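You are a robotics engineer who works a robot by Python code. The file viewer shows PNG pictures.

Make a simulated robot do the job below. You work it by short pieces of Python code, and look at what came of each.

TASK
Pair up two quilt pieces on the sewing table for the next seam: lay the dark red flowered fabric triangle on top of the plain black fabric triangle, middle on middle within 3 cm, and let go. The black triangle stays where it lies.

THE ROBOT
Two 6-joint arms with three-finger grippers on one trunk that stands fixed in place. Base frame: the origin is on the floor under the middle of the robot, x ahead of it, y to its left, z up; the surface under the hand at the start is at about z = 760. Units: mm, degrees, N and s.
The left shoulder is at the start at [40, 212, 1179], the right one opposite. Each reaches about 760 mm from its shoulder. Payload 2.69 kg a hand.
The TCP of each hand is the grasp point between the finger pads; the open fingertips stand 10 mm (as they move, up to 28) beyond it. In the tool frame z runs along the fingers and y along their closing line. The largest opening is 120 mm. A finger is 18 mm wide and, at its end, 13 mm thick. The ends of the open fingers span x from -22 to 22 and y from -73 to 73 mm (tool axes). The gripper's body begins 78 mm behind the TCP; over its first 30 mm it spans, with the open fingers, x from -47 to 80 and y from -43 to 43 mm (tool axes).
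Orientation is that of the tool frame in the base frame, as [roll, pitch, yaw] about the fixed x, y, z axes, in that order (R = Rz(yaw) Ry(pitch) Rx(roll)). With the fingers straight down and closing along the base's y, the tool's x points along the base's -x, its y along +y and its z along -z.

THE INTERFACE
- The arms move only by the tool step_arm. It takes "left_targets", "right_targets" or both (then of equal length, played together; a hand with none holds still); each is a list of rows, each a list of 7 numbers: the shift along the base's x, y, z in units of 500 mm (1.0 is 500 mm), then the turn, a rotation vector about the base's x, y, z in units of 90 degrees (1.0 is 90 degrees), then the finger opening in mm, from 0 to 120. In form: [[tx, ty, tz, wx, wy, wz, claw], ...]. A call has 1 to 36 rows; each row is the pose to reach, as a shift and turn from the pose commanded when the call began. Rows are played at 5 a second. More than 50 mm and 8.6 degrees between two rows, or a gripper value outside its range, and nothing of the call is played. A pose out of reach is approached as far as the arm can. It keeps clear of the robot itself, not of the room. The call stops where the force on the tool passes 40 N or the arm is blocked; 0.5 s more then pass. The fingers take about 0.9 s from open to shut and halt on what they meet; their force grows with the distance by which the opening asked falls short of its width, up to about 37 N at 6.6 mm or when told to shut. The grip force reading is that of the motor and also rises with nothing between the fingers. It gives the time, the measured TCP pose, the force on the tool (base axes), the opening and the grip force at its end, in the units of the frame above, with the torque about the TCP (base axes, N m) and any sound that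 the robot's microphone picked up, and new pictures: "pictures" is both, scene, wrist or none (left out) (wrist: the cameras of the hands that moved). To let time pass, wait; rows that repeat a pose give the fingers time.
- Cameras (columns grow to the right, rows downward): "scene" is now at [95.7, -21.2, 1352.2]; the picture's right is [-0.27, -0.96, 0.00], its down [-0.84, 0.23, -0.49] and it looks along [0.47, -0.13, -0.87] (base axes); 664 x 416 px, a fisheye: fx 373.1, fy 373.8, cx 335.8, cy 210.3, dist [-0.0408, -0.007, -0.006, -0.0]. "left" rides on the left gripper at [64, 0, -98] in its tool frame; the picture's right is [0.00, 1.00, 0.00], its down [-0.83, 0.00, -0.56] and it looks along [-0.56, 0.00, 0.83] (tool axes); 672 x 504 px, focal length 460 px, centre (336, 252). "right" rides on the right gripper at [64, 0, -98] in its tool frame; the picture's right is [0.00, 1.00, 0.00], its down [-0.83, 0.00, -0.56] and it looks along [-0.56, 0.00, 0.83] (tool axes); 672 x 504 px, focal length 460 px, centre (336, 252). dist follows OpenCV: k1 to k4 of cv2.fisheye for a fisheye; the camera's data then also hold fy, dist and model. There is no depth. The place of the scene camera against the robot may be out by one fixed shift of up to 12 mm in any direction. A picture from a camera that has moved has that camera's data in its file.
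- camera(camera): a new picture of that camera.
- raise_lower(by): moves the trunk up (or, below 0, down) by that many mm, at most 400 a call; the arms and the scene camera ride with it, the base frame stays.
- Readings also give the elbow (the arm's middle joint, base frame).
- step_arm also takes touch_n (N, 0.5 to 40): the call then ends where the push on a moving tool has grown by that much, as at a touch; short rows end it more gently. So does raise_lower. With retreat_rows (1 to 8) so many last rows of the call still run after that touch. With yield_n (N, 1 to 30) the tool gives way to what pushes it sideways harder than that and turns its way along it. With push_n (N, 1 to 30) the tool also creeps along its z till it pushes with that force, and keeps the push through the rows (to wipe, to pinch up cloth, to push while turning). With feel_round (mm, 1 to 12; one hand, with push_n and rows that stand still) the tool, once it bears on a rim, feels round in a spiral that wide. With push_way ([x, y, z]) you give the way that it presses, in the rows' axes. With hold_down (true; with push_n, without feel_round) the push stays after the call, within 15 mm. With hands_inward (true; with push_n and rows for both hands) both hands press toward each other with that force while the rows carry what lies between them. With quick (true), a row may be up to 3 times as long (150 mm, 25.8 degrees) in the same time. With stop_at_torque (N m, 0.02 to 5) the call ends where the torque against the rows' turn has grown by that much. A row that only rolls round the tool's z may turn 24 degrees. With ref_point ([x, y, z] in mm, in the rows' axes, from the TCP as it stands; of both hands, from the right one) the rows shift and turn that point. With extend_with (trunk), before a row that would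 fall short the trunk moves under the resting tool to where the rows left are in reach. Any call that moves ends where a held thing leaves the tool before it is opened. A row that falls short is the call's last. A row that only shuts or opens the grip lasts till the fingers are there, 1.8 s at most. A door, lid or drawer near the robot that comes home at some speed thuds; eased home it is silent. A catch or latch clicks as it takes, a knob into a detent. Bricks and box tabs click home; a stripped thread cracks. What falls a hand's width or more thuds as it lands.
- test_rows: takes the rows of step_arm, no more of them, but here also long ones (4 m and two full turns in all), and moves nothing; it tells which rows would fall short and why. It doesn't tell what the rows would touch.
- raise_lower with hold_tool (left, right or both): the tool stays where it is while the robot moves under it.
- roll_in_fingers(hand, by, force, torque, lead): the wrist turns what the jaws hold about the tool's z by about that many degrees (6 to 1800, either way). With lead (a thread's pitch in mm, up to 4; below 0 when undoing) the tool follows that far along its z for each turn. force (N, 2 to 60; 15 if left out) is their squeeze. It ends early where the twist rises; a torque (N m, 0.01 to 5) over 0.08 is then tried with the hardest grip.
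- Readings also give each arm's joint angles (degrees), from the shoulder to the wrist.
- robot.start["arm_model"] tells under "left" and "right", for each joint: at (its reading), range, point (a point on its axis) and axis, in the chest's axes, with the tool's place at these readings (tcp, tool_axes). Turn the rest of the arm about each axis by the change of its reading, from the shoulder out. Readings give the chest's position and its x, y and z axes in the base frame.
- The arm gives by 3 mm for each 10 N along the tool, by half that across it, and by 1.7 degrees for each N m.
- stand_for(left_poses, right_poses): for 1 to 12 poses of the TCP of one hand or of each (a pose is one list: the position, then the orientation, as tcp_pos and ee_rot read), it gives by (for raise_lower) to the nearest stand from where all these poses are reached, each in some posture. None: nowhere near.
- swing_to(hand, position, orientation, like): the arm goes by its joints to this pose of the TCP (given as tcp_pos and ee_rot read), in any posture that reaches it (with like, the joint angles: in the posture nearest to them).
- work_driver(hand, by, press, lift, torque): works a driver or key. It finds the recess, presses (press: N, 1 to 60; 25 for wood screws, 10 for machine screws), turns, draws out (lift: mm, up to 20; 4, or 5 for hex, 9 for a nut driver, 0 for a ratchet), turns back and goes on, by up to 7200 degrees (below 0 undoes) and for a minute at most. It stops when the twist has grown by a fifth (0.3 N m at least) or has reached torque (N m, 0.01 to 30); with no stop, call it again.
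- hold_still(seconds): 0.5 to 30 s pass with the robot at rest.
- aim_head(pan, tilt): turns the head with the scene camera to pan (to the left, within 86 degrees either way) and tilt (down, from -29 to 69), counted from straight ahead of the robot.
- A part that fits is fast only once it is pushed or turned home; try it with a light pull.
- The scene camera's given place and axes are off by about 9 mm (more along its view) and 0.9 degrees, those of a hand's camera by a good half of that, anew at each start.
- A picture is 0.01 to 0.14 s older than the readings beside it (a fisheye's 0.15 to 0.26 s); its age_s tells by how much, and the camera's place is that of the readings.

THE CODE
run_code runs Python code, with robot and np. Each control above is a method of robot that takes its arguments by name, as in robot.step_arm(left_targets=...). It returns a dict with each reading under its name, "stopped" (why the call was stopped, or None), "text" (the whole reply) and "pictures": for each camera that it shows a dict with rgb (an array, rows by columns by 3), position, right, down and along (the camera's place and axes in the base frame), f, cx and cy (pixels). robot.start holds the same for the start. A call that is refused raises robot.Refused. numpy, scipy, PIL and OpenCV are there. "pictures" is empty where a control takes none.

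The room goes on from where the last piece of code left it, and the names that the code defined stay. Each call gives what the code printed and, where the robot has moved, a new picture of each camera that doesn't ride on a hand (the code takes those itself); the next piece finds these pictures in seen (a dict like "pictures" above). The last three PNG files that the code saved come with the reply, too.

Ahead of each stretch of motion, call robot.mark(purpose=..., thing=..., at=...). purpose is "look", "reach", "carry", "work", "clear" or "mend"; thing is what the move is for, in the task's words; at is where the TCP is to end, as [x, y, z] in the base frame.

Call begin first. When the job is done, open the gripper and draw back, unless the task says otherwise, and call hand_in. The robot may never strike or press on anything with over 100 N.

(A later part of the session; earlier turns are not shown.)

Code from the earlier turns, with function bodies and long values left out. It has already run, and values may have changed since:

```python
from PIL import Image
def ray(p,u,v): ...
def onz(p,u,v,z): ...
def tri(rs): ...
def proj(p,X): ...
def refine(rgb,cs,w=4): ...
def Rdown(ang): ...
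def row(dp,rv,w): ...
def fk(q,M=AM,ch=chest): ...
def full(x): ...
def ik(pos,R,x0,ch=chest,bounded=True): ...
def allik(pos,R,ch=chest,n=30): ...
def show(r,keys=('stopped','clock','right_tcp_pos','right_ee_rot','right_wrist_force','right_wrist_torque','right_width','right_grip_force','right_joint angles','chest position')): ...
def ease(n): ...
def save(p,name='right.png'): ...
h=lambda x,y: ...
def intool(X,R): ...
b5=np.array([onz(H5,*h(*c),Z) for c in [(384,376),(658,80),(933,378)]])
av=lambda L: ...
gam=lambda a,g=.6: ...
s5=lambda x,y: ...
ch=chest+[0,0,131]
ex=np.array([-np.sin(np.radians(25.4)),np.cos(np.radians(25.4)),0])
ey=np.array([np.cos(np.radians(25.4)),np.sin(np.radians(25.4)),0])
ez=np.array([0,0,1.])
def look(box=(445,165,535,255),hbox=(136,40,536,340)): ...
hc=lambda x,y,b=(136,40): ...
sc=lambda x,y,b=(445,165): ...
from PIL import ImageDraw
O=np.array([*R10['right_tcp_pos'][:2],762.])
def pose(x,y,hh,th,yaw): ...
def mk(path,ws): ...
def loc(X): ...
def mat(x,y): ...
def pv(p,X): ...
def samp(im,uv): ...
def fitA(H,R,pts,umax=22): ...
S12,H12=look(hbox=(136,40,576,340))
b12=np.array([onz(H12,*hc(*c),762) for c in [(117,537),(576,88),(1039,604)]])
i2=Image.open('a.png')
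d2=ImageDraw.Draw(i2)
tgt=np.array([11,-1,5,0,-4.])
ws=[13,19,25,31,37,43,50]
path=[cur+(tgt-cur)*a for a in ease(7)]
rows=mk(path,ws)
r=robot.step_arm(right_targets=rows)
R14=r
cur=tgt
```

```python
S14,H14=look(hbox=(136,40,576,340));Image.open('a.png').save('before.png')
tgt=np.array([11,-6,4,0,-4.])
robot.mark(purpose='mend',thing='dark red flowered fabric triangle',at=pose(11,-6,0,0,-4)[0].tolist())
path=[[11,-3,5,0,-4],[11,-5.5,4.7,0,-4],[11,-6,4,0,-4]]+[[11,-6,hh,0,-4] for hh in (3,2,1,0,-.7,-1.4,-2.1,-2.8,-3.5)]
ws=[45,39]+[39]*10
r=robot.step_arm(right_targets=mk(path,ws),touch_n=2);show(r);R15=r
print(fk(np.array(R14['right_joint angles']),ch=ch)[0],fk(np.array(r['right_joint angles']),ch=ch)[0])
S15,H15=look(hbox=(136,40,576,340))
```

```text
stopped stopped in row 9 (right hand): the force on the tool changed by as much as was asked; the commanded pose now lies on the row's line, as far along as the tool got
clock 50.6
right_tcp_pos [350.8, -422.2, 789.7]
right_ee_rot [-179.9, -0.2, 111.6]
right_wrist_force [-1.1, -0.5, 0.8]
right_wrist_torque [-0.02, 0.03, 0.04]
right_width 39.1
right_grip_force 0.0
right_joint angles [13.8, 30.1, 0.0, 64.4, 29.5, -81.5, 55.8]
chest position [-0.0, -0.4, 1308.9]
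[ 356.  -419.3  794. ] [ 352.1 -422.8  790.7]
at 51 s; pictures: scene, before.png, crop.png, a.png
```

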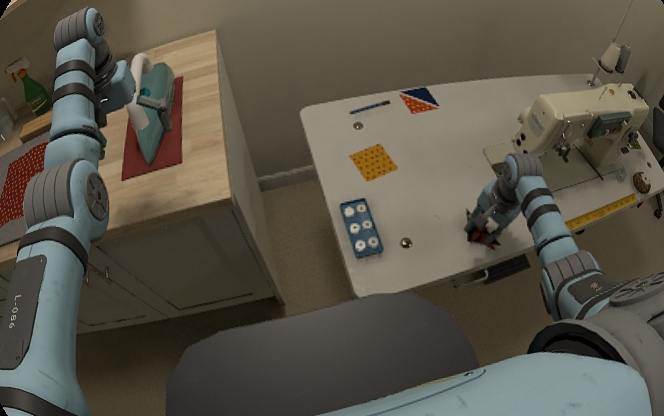

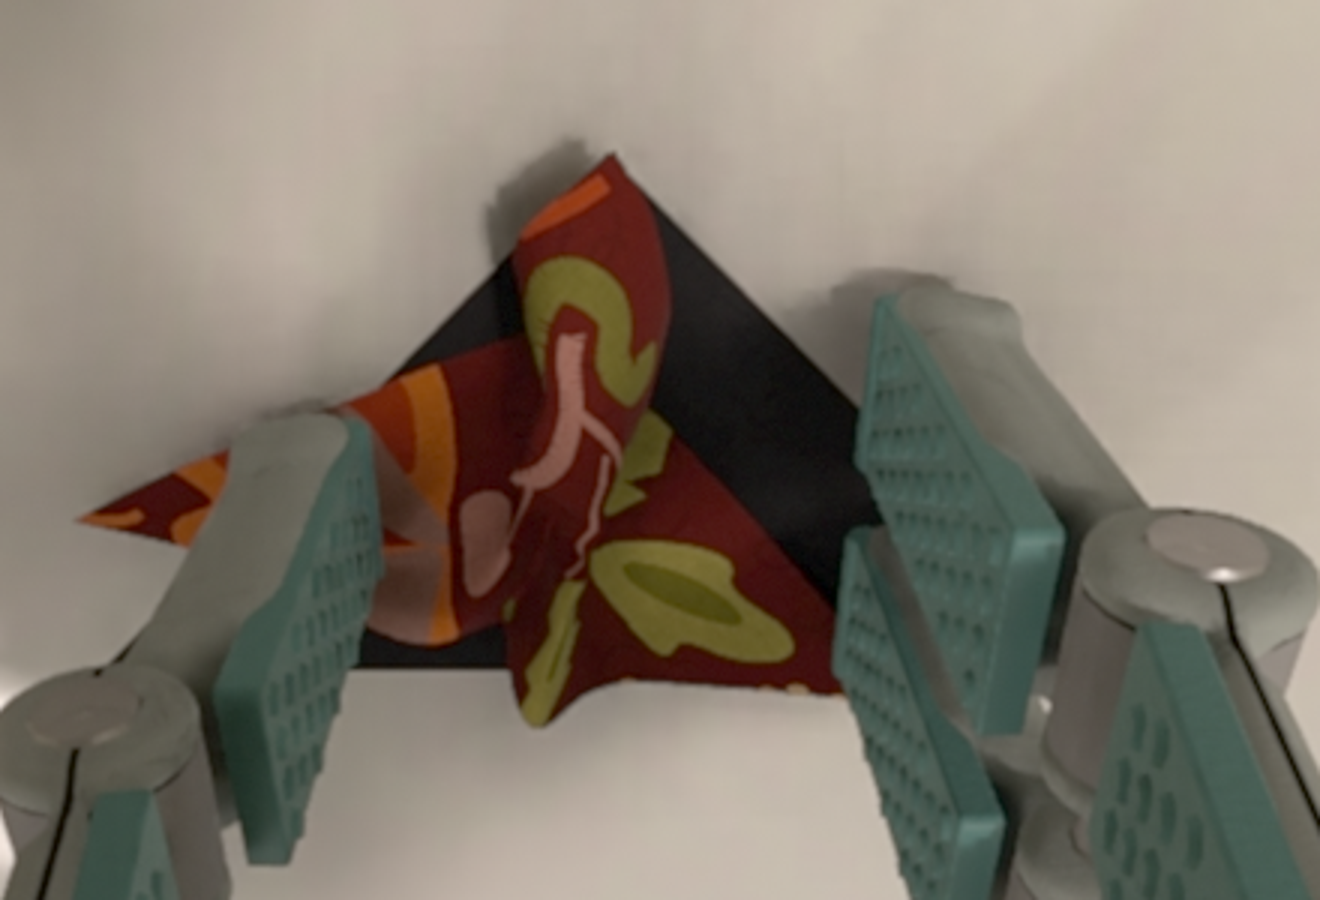

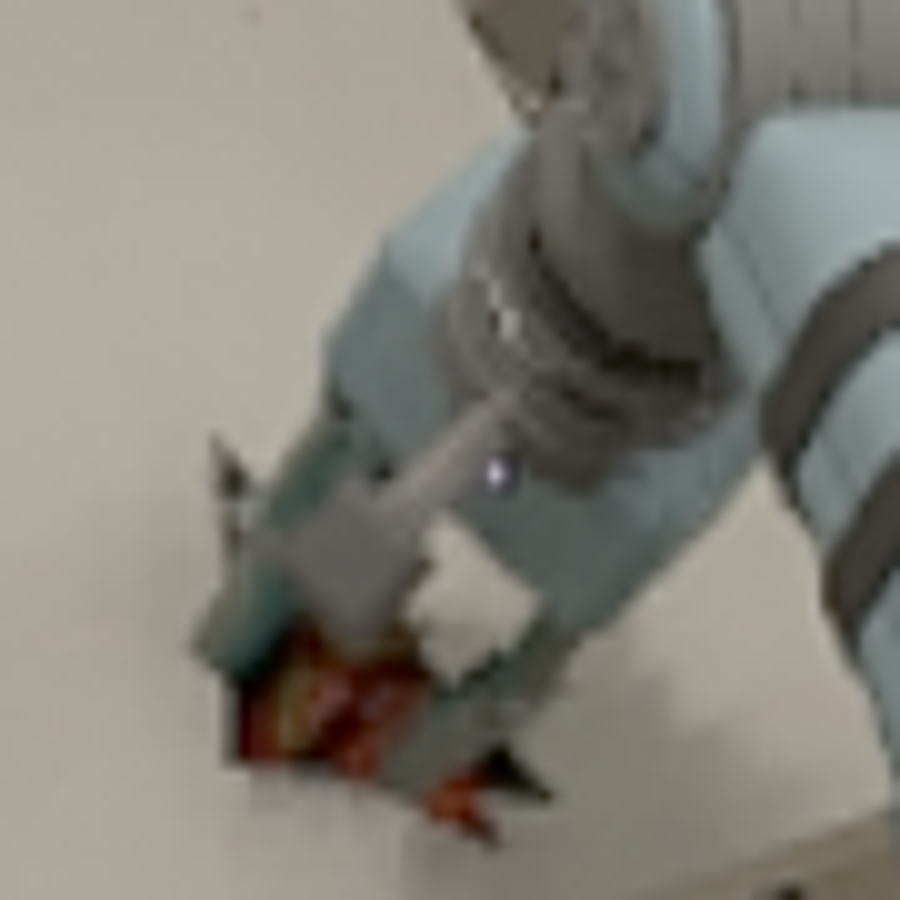

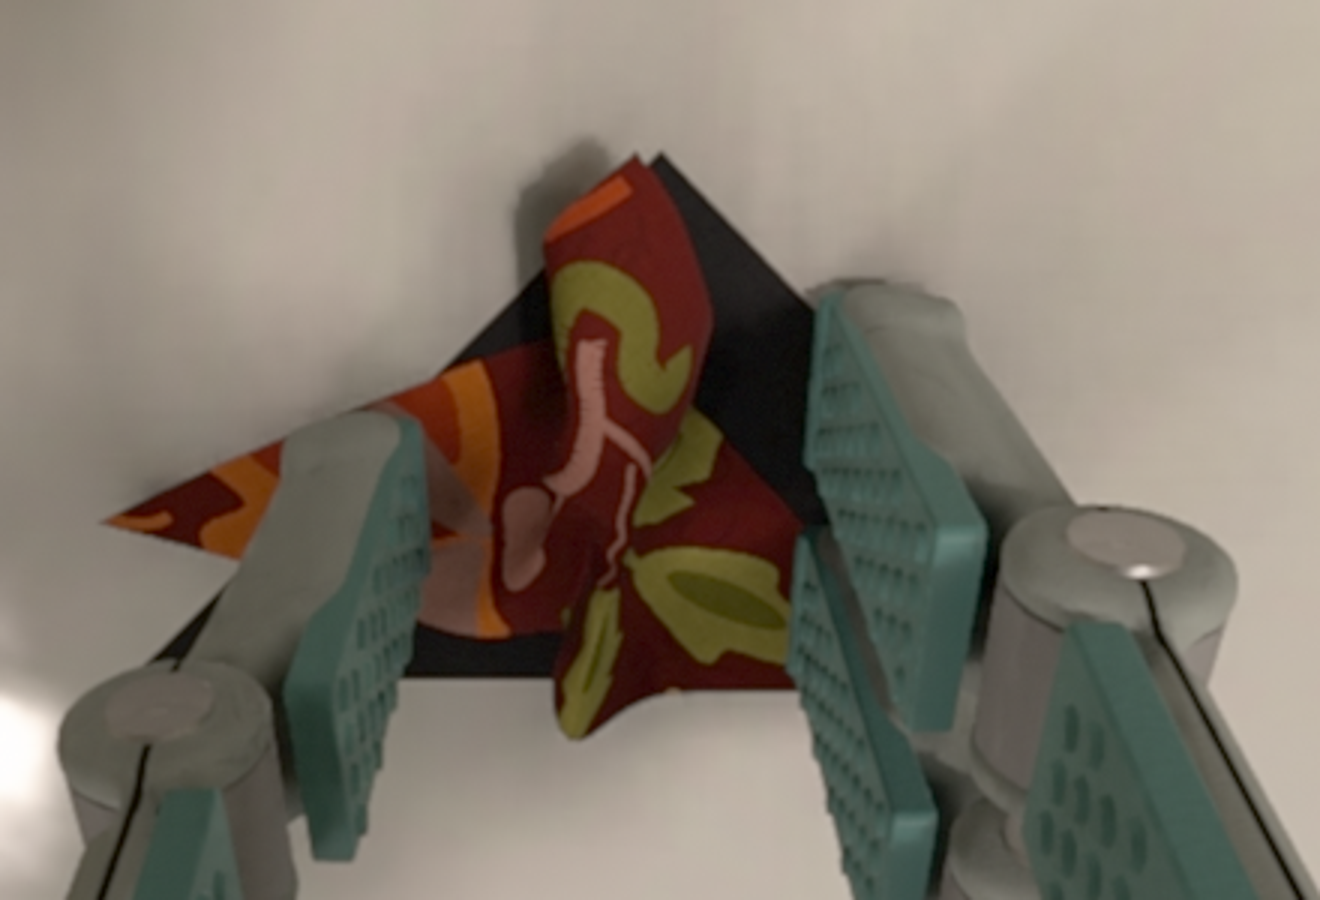

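```python
eyc=Rdown(21.4).apply([0,1,0])
zt=lambda w:np.sqrt(75**2-(w/2-13)**2)
ws=[39,43.5,48,52.5,57,61.5,66]
robot.mark(purpose='mend',thing='dark red flowered fabric triangle',at=(np.array(R15['right_tcp_pos'])+11.5*eyc-3*ez).tolist())
rows=[row(eyc*(w-39)*11.5/27+ez*(zt(w)-zt(39))*.8,[0,0,0],w) for w in ws]
r=robot.step_arm(right_targets=rows,push_n=2.5);show(r);R16=r
S16,H16=look(hbox=(96,40,576,340))
```

```text
stopped None
clock 52.3
right_tcp_pos [363.6, -418.8, 787.3]
right_ee_rot [180.0, -0.1, 111.6]
right_wrist_force [0.2, 0.6, 2.5]
right_wrist_torque [-0.01, -0.08, 0.03]
right_width 66.5
right_grip_force 0.5
right_joint angles [16.5, 28.6, 0.0, 60.9, 27.8, -80.6, 54.8]
chest position [-0.2, -0.2, 1309.0]
at 52 s; pictures: scene, crop.png, a.png
```

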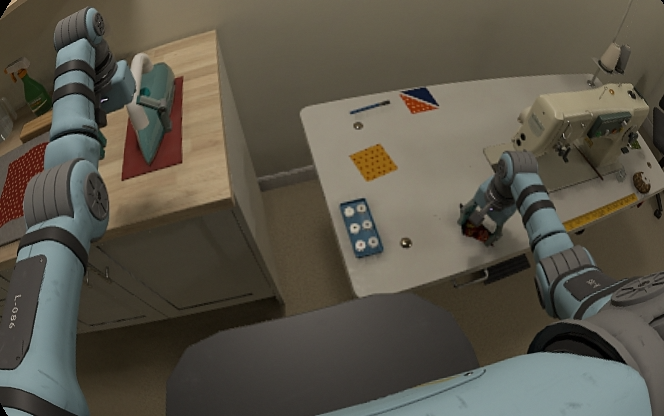

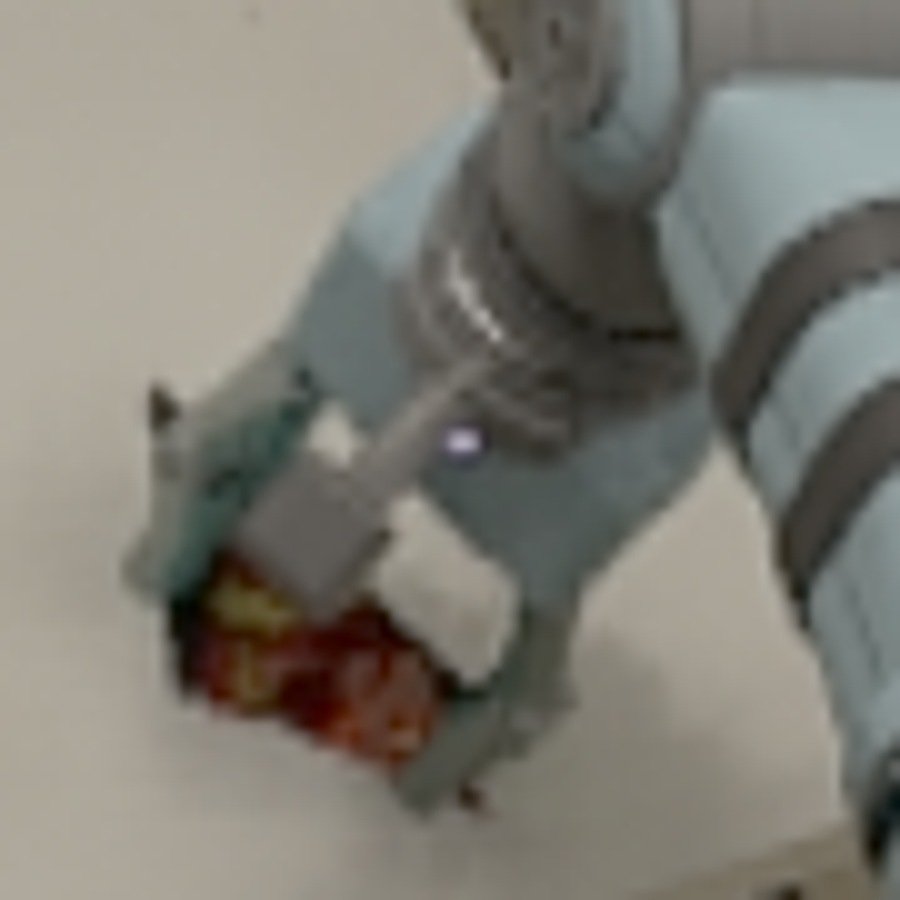

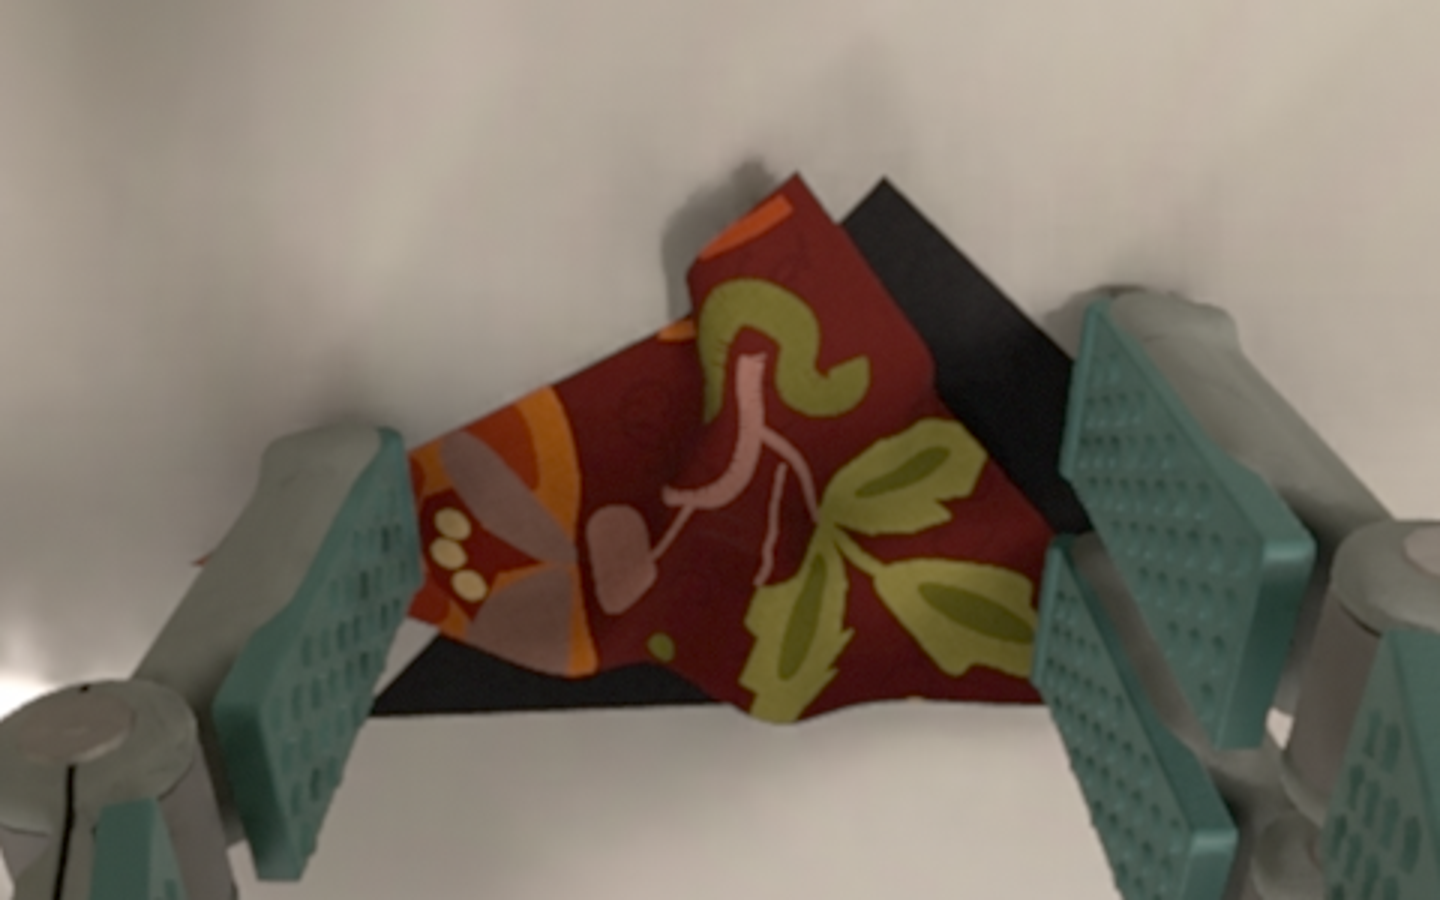

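```python
S16,H16=look(hbox=(96,40,576,340))
h2=lambda x,y:hc(x,y,(96,40))
print('black start',np.array([loc(b) for b in b5]),loc(b5.mean(0)))
for nm,c in [('black apex',(885,175)),('black hyp1',(375,716)),('black hyp2',(725,702)),('black leg',(1075,360)),('black legA',(440,636)),('red apex',(798,171)),('A tip',(190,564))]:
    print(nm,loc(onz(H16,*h2(*c),762)),intool(onz(H16,*h2(*c),762),R16))
ft=[((310,640),(448,552)),((992,613),(975,610)),((355,407),(552,386)),((885,428),(902,472)),((592,703),(661,647))]
Mm=np.array([mat(*a) for a,b in ft]);Xx=np.array([onz(H16,*h2(*b),763) for a,b in ft])
print(Mm);print(np.array([loc(x) for x in Xx]))
for i,j in [(0,1),(2,3),(0,3),(0,2),(1,3)]: print(i,j,np.linalg.norm(Mm[i]-Mm[j]).round(1),np.linalg.norm(Xx[i]-Xx[j]).round(1))
print('tcp',loc(R16['right_tcp_pos']))
```

```text
black start [[-21.4 -58.5   0. ]
 [ 37.1   0.3   0. ]
 [-21.3  59.    0. ]] [-1.9  0.2  0. ]
black apex [39.5 21.1  0. ] [30.6 11.8 25.4]
black hyp1 [-17.2 -36.5   0. ] [-29.8 -41.8  25.2]
black hyp2 [-17.8   3.3   0. ] [-27.8  -2.2  25.3]
black leg [20.8 39.4  0. ] [13.1 31.3 25.3]
black legA [ -6.9 -27.2   0. ] [-18.9 -33.3  25.3]
red apex [40.3 13.4  0. ] [30.9  4.1 25.4]
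A tip [  3.8 -51.8   0. ] [ -9.8 -58.6  25.3]
[[25.6  8.9  0. ]
 [90.3 11.4  0. ]
 [31.4 30.6  0. ]
 [79.1 28.7  0. ]
 [52.4  2.5  0. ]]
[[  4.1 -24.2   1. ]
 [ -6.6  30.7   1. ]
 [ 21.8 -11.    1. ]
 [ 10.4  22.8   1. ]
 [ -9.2  -3.2   1. ]]
0 1 64.7 55.9
2 3 47.8 35.6
0 3 57.1 47.4
0 2 22.5 22.1
1 3 20.6 18.7
tcp [ 9.7  7.3 25.3]
at 52 s; pictures: crop.png, a.png
```

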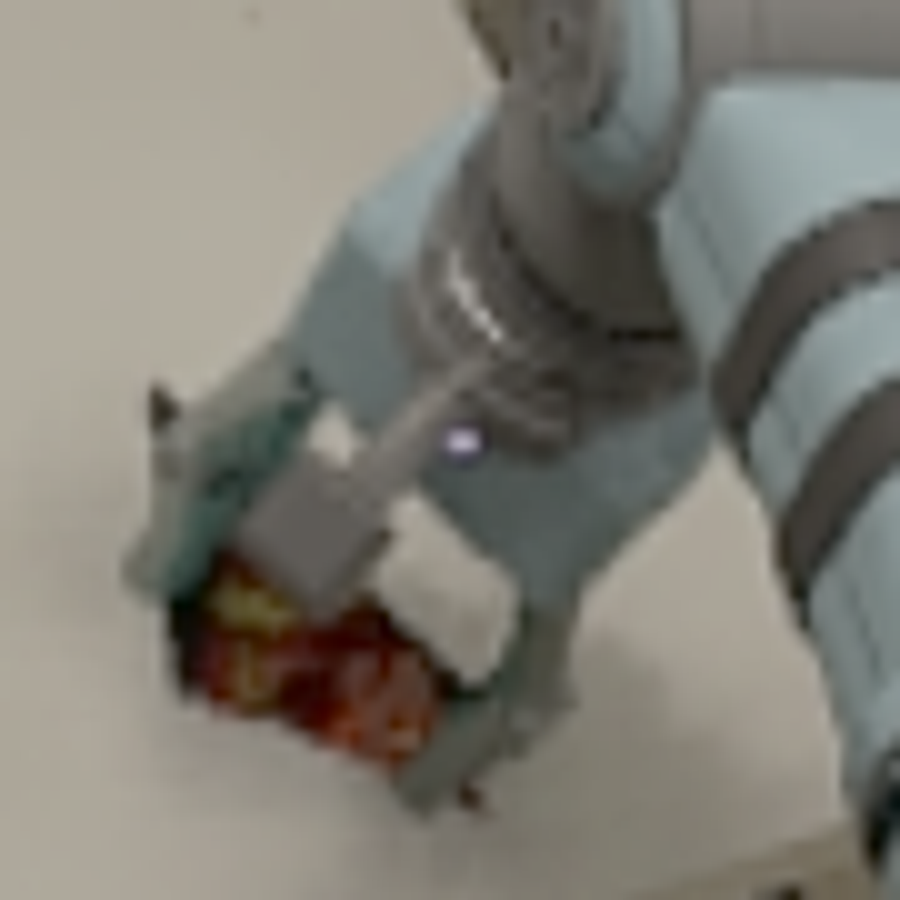

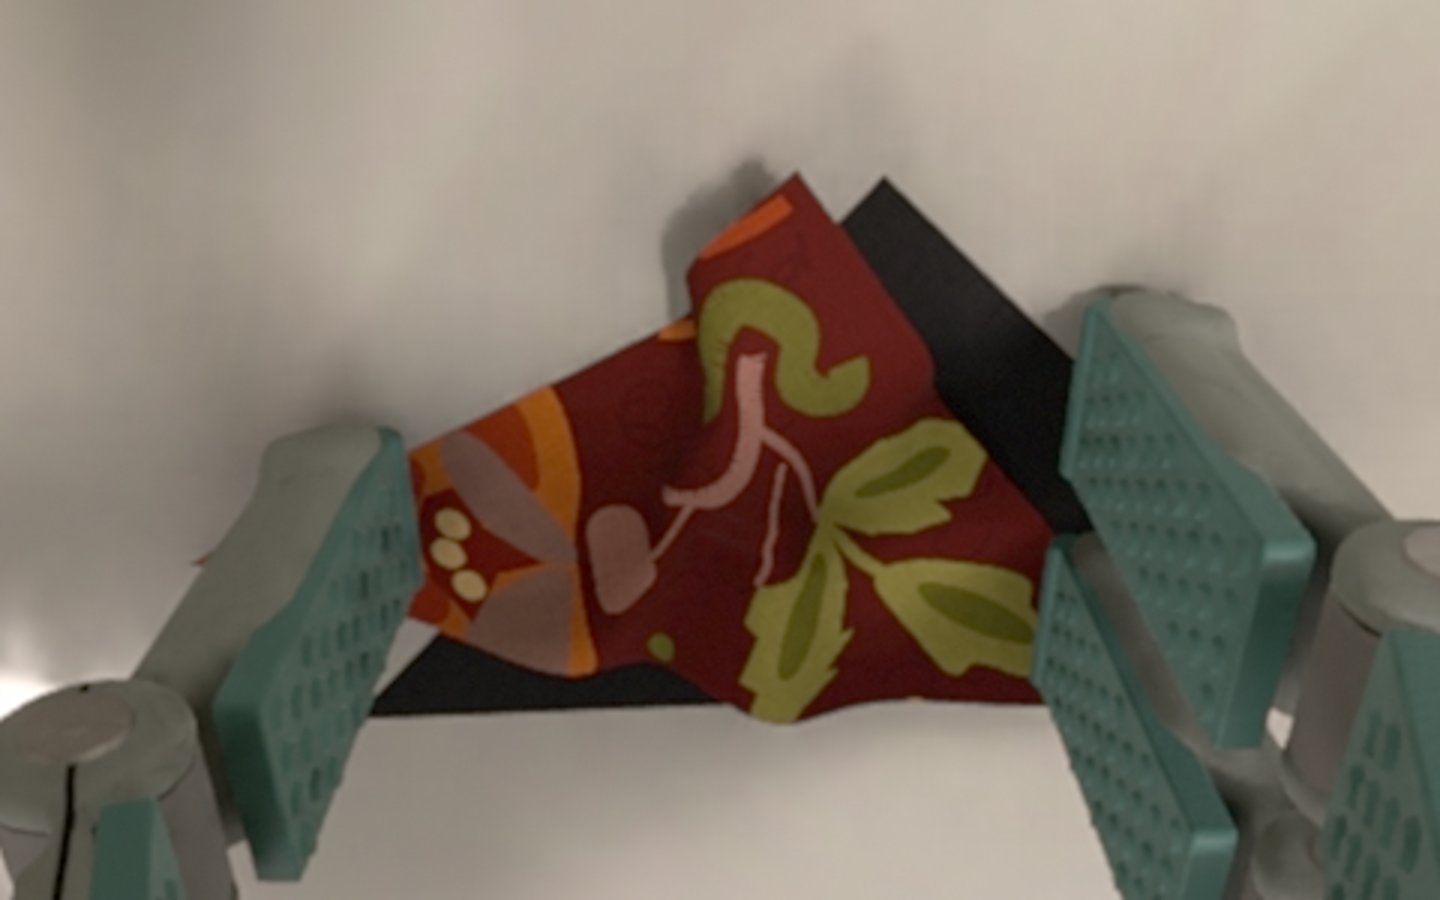

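```python
c=robot.camera(camera='right');print(c.keys());print(c['text'])
for nm,cc in [('red hyp A',(560,675)),('red hyp A2',(500,660)),('red leg C',(1050,530)),('red hyp C',(1040,704)),('single near',(398,432)),('single far',(423,580)),('pairN near',(1090,305)),('pairN far',(1062,468)),('pairF near',(1055,540)),('pairF far',(1033,683))]:
    print(nm,intool(onz(H16,*h2(*cc),762),R16))
```

```text
dict_keys(['stopped', 'text', 'taken', 'pictures'])
taken
red hyp A [-24.1 -20.5  25.3]
red hyp A2 [-22.1 -27.   25.3]
red leg C [-5.6 31.4 25.3]
red hyp C [-28.   33.3  25.3]
single near [  5.4 -34.7  25.3]
single far [-11.8 -34.3  25.3]
pairN near [18.6 31.9 25.3]
pairN far [ 1.6 31.7 25.3]
pairF near [-6.7 32.1 25.3]
pairF far [-25.1  32.2  25.3]
at 52 s; pictures: none, as the robot has not moved
```

```python
exc=Rdown(21.4).apply([1,0,0])
def load(r):
    Fz=(r.get('right_mean force') or r['right_wrist_force'])[2];t=r['right_wrist_torque']
    rr=np.array([-t[1],t[0],0])/max(Fz,.3)*1000
    print('Fz',Fz,'load at tool x,y',round(rr@exc),round(rr@eyc))
d=-29*exc-1.8*eyc
robot.mark(purpose='mend',thing='plain black fabric triangle',at=(np.array(R16['right_tcp_pos'])+d+1*ez).tolist())
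us=[0,.03,.25,.6,.9,1,1];zs=[3.5,7.5,9,9,8.5,6,3.3];ws=[66,66,62,58,55,55,55]
r=robot.step_arm(right_targets=[row(d*a+z*ez,-1.2*a*exc,w) for a,z,w in zip(us,zs,ws)]);show(r);R17=r
S17,H17=look(hbox=(96,10,576,310))
```

```text
stopped None
clock 53.9
right_tcp_pos [370.2, -444.8, 790.9]
right_ee_rot [178.9, 0.0, 111.4]
right_wrist_force [0.7, -0.3, 0.7]
right_wrist_torque [0.0, -0.03, 0.0]
right_width 55.3
right_grip_force 0.1
right_joint angles [20.5, 30.8, 0.0, 53.0, 30.0, -77.4, 50.1]
chest position [0.1, -0.5, 1308.9]
at 54 s; pictures: scene, crop.png, a.png
```

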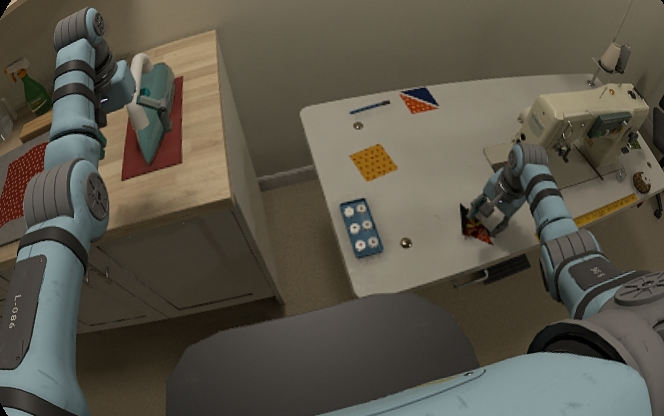

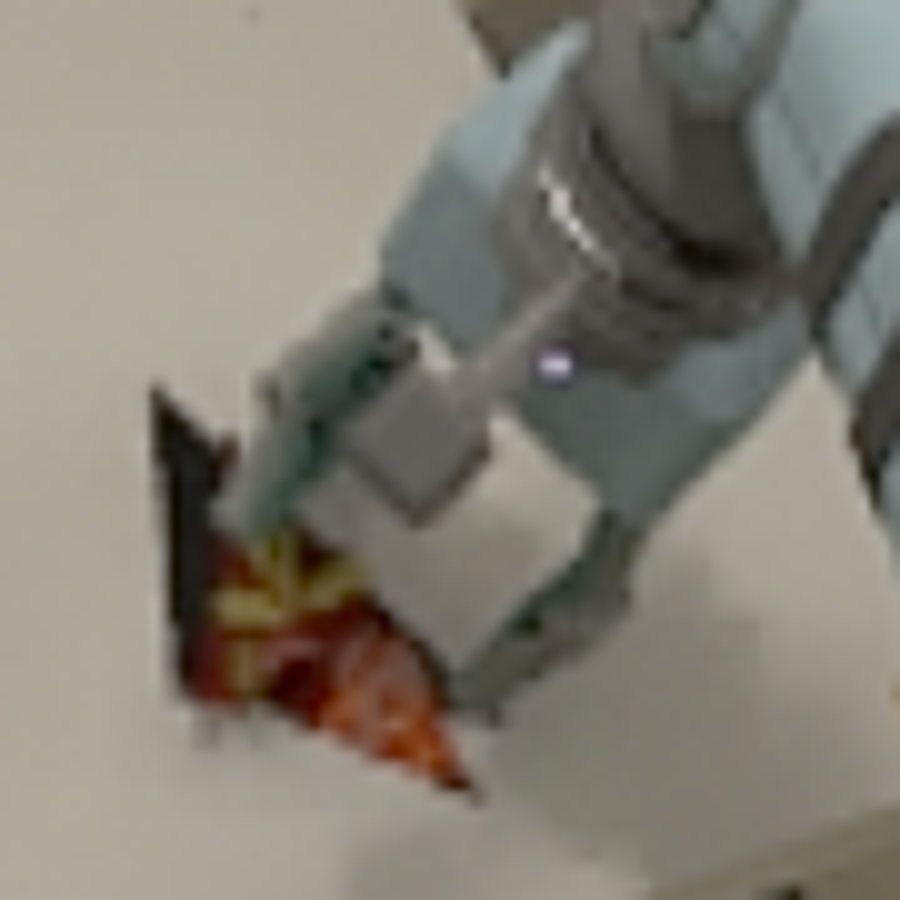

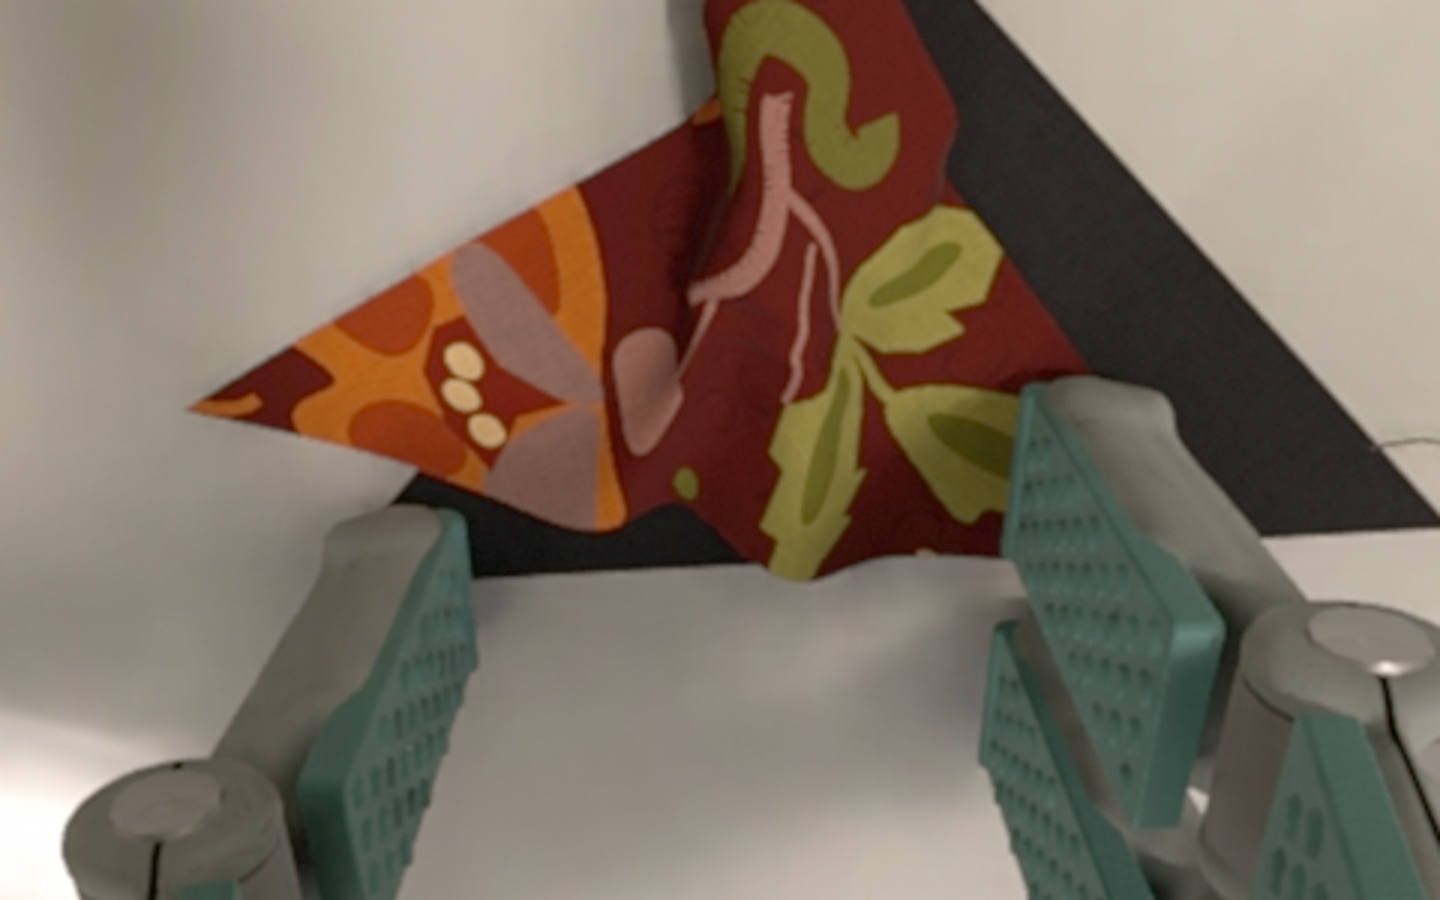

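```python
ws=[55,55,59.5,64]
robot.mark(purpose='mend',thing='plain black fabric triangle',at=(np.array(R17['right_tcp_pos'])-10.5*eyc-5*ez).tolist())
rows=[row(-eyc*(w-55)/2+ez*(zt(w)-zt(55))*.8,[0,0,0],w) for w in ws]
r=robot.step_arm(right_targets=rows,push_n=3.5);show(r);load(r);R18=r
S18,H18=look(hbox=(96,10,576,310))
```

```text
stopped None
clock 55.1
right_tcp_pos [366.3, -447.1, 788.5]
right_ee_rot [179.2, 0.1, 111.6]
right_wrist_force [0.1, -0.1, 2.4]
right_wrist_torque [-0.01, 0.12, 0.03]
right_width 63.9
right_grip_force 0.4
right_joint angles [20.1, 31.0, 0.0, 52.8, 30.2, -77.0, 49.9]
chest position [-0.3, 0.0, 1309.0]
Fz 2.4 load at tool x,y 14 -48
at 55 s; pictures: scene, crop.png, a.png
```

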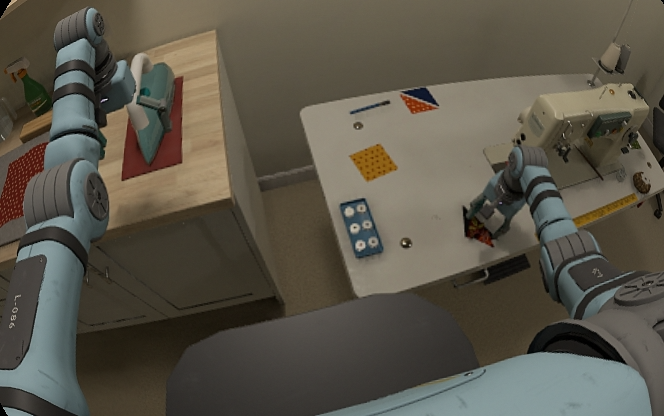

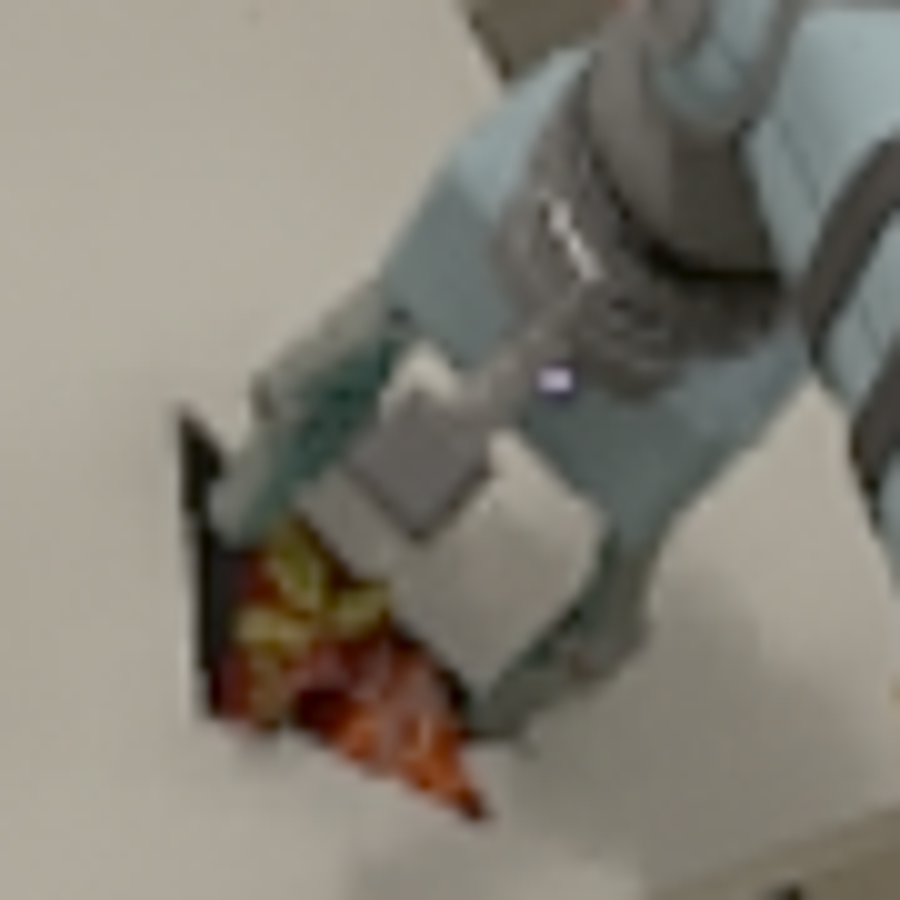

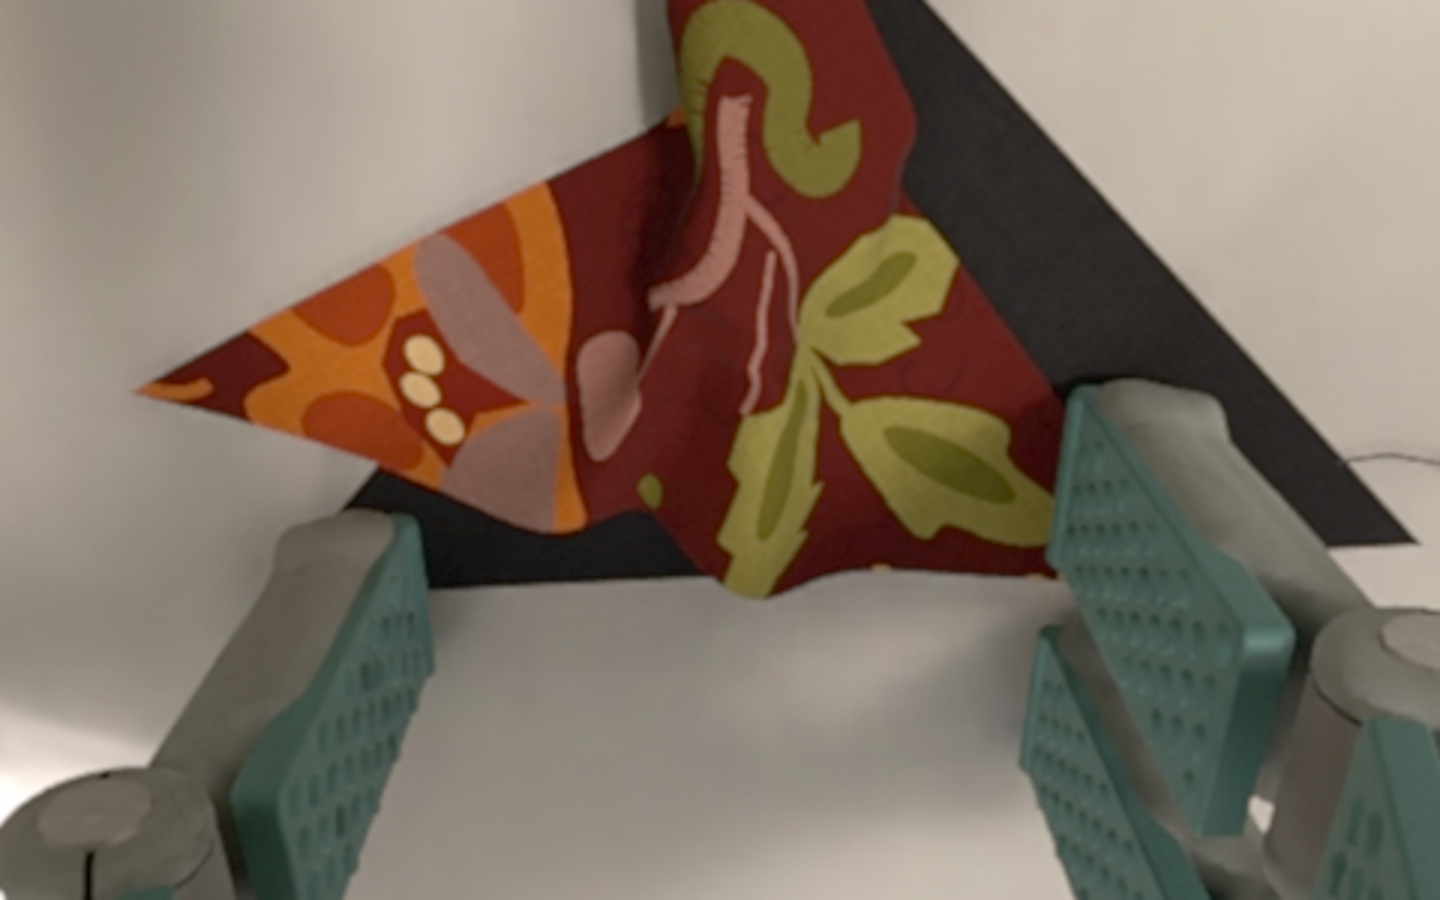

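```python
rows=[row(-.5*a*ez+.35*a*eyc,.7*a*exc,64) for a in (.5,1,1,1)]
r=robot.step_arm(right_targets=rows,push_n=5);show(r);load(r);R19=r
S19,H19=look(hbox=(96,10,576,310))
```

```text
stopped None
clock 56.1
right_tcp_pos [366.4, -447.1, 788.1]
right_ee_rot [179.5, 0.1, 111.4]
right_wrist_force [-1.0, 0.7, 5.3]
right_wrist_torque [-0.05, 0.17, -0.02]
right_width 63.9
right_grip_force 1.0
right_joint angles [20.6, 30.7, 0.0, 52.0, 29.6, -77.1, 49.7]
chest position [1.2, -0.1, 1309.3]
Fz 5.19 load at tool x,y 3 -34
at 56 s; pictures: scene, crop.png, a.png
```

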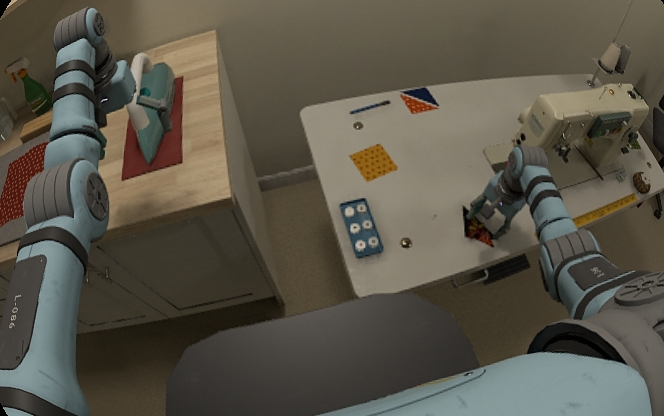

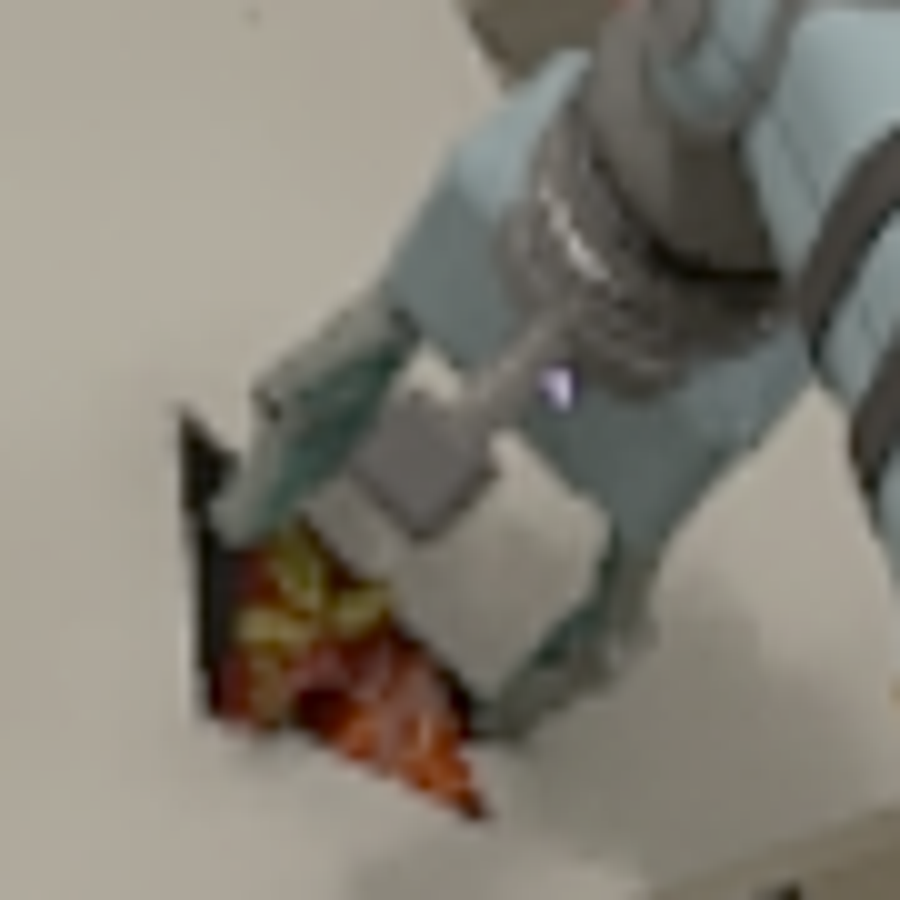

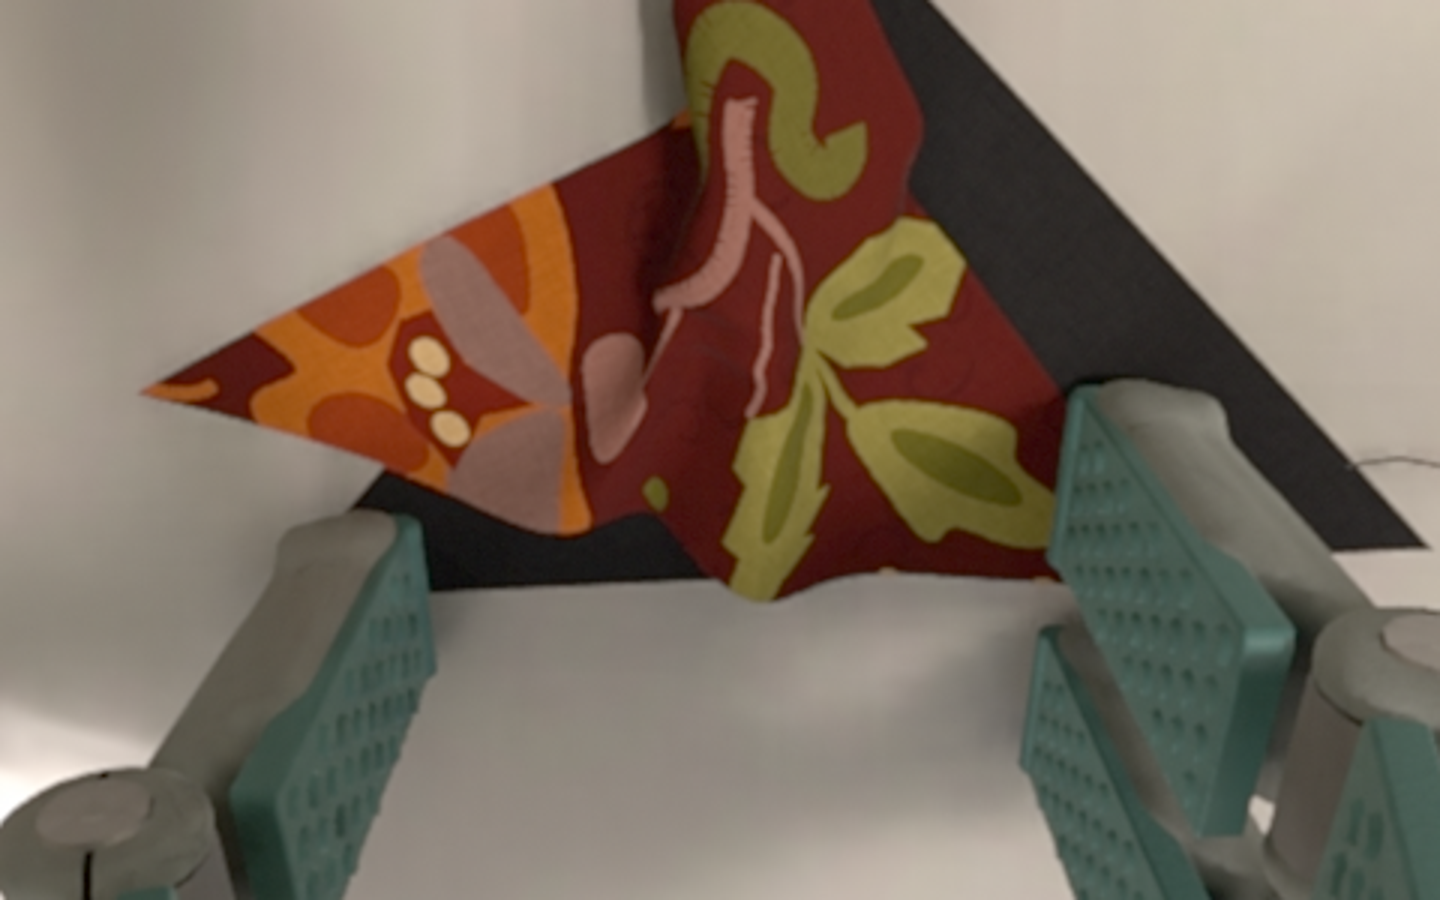

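```python
def loady(r):
    Fz=(r.get('right_mean force') or r['right_wrist_force'])[2];t=r['right_wrist_torque']
    return (np.array([-t[1],t[0],0])/max(Fz,.3)*1000)@eyc
rows=[row(-.3*a*ez+.25*a*eyc,.5*a*exc,64) for a in (1,1,1)]
r=robot.step_arm(right_targets=rows,push_n=5);show(r);load(r);R20=r
if -24<loady(r)<5:
    ws=[68,72,76]
    rows=[row(-eyc*(w-64)/2*.9+ez*(zt(w)-zt(64))*.9,[0,0,0],w) for w in ws]
    r=robot.step_arm(right_targets=rows,push_n=5);show(r);load(r);R20=r
S20,H20=look(hbox=(96,10,576,310))
```

```text
stopped None
clock 56.9
right_tcp_pos [366.2, -447.0, 788.1]
right_ee_rot [179.8, 0.1, 111.4]
right_wrist_force [1.0, -0.4, 4.0]
right_wrist_torque [0.02, -0.04, 0.01]
right_width 63.9
right_grip_force 0.4
right_joint angles [20.6, 30.6, 0.0, 52.1, 29.3, -77.3, 49.9]
chest position [1.3, -0.4, 1309.2]
Fz 5.24 load at tool x,y 1 8
at 57 s; pictures: scene, crop.png, a.png
```

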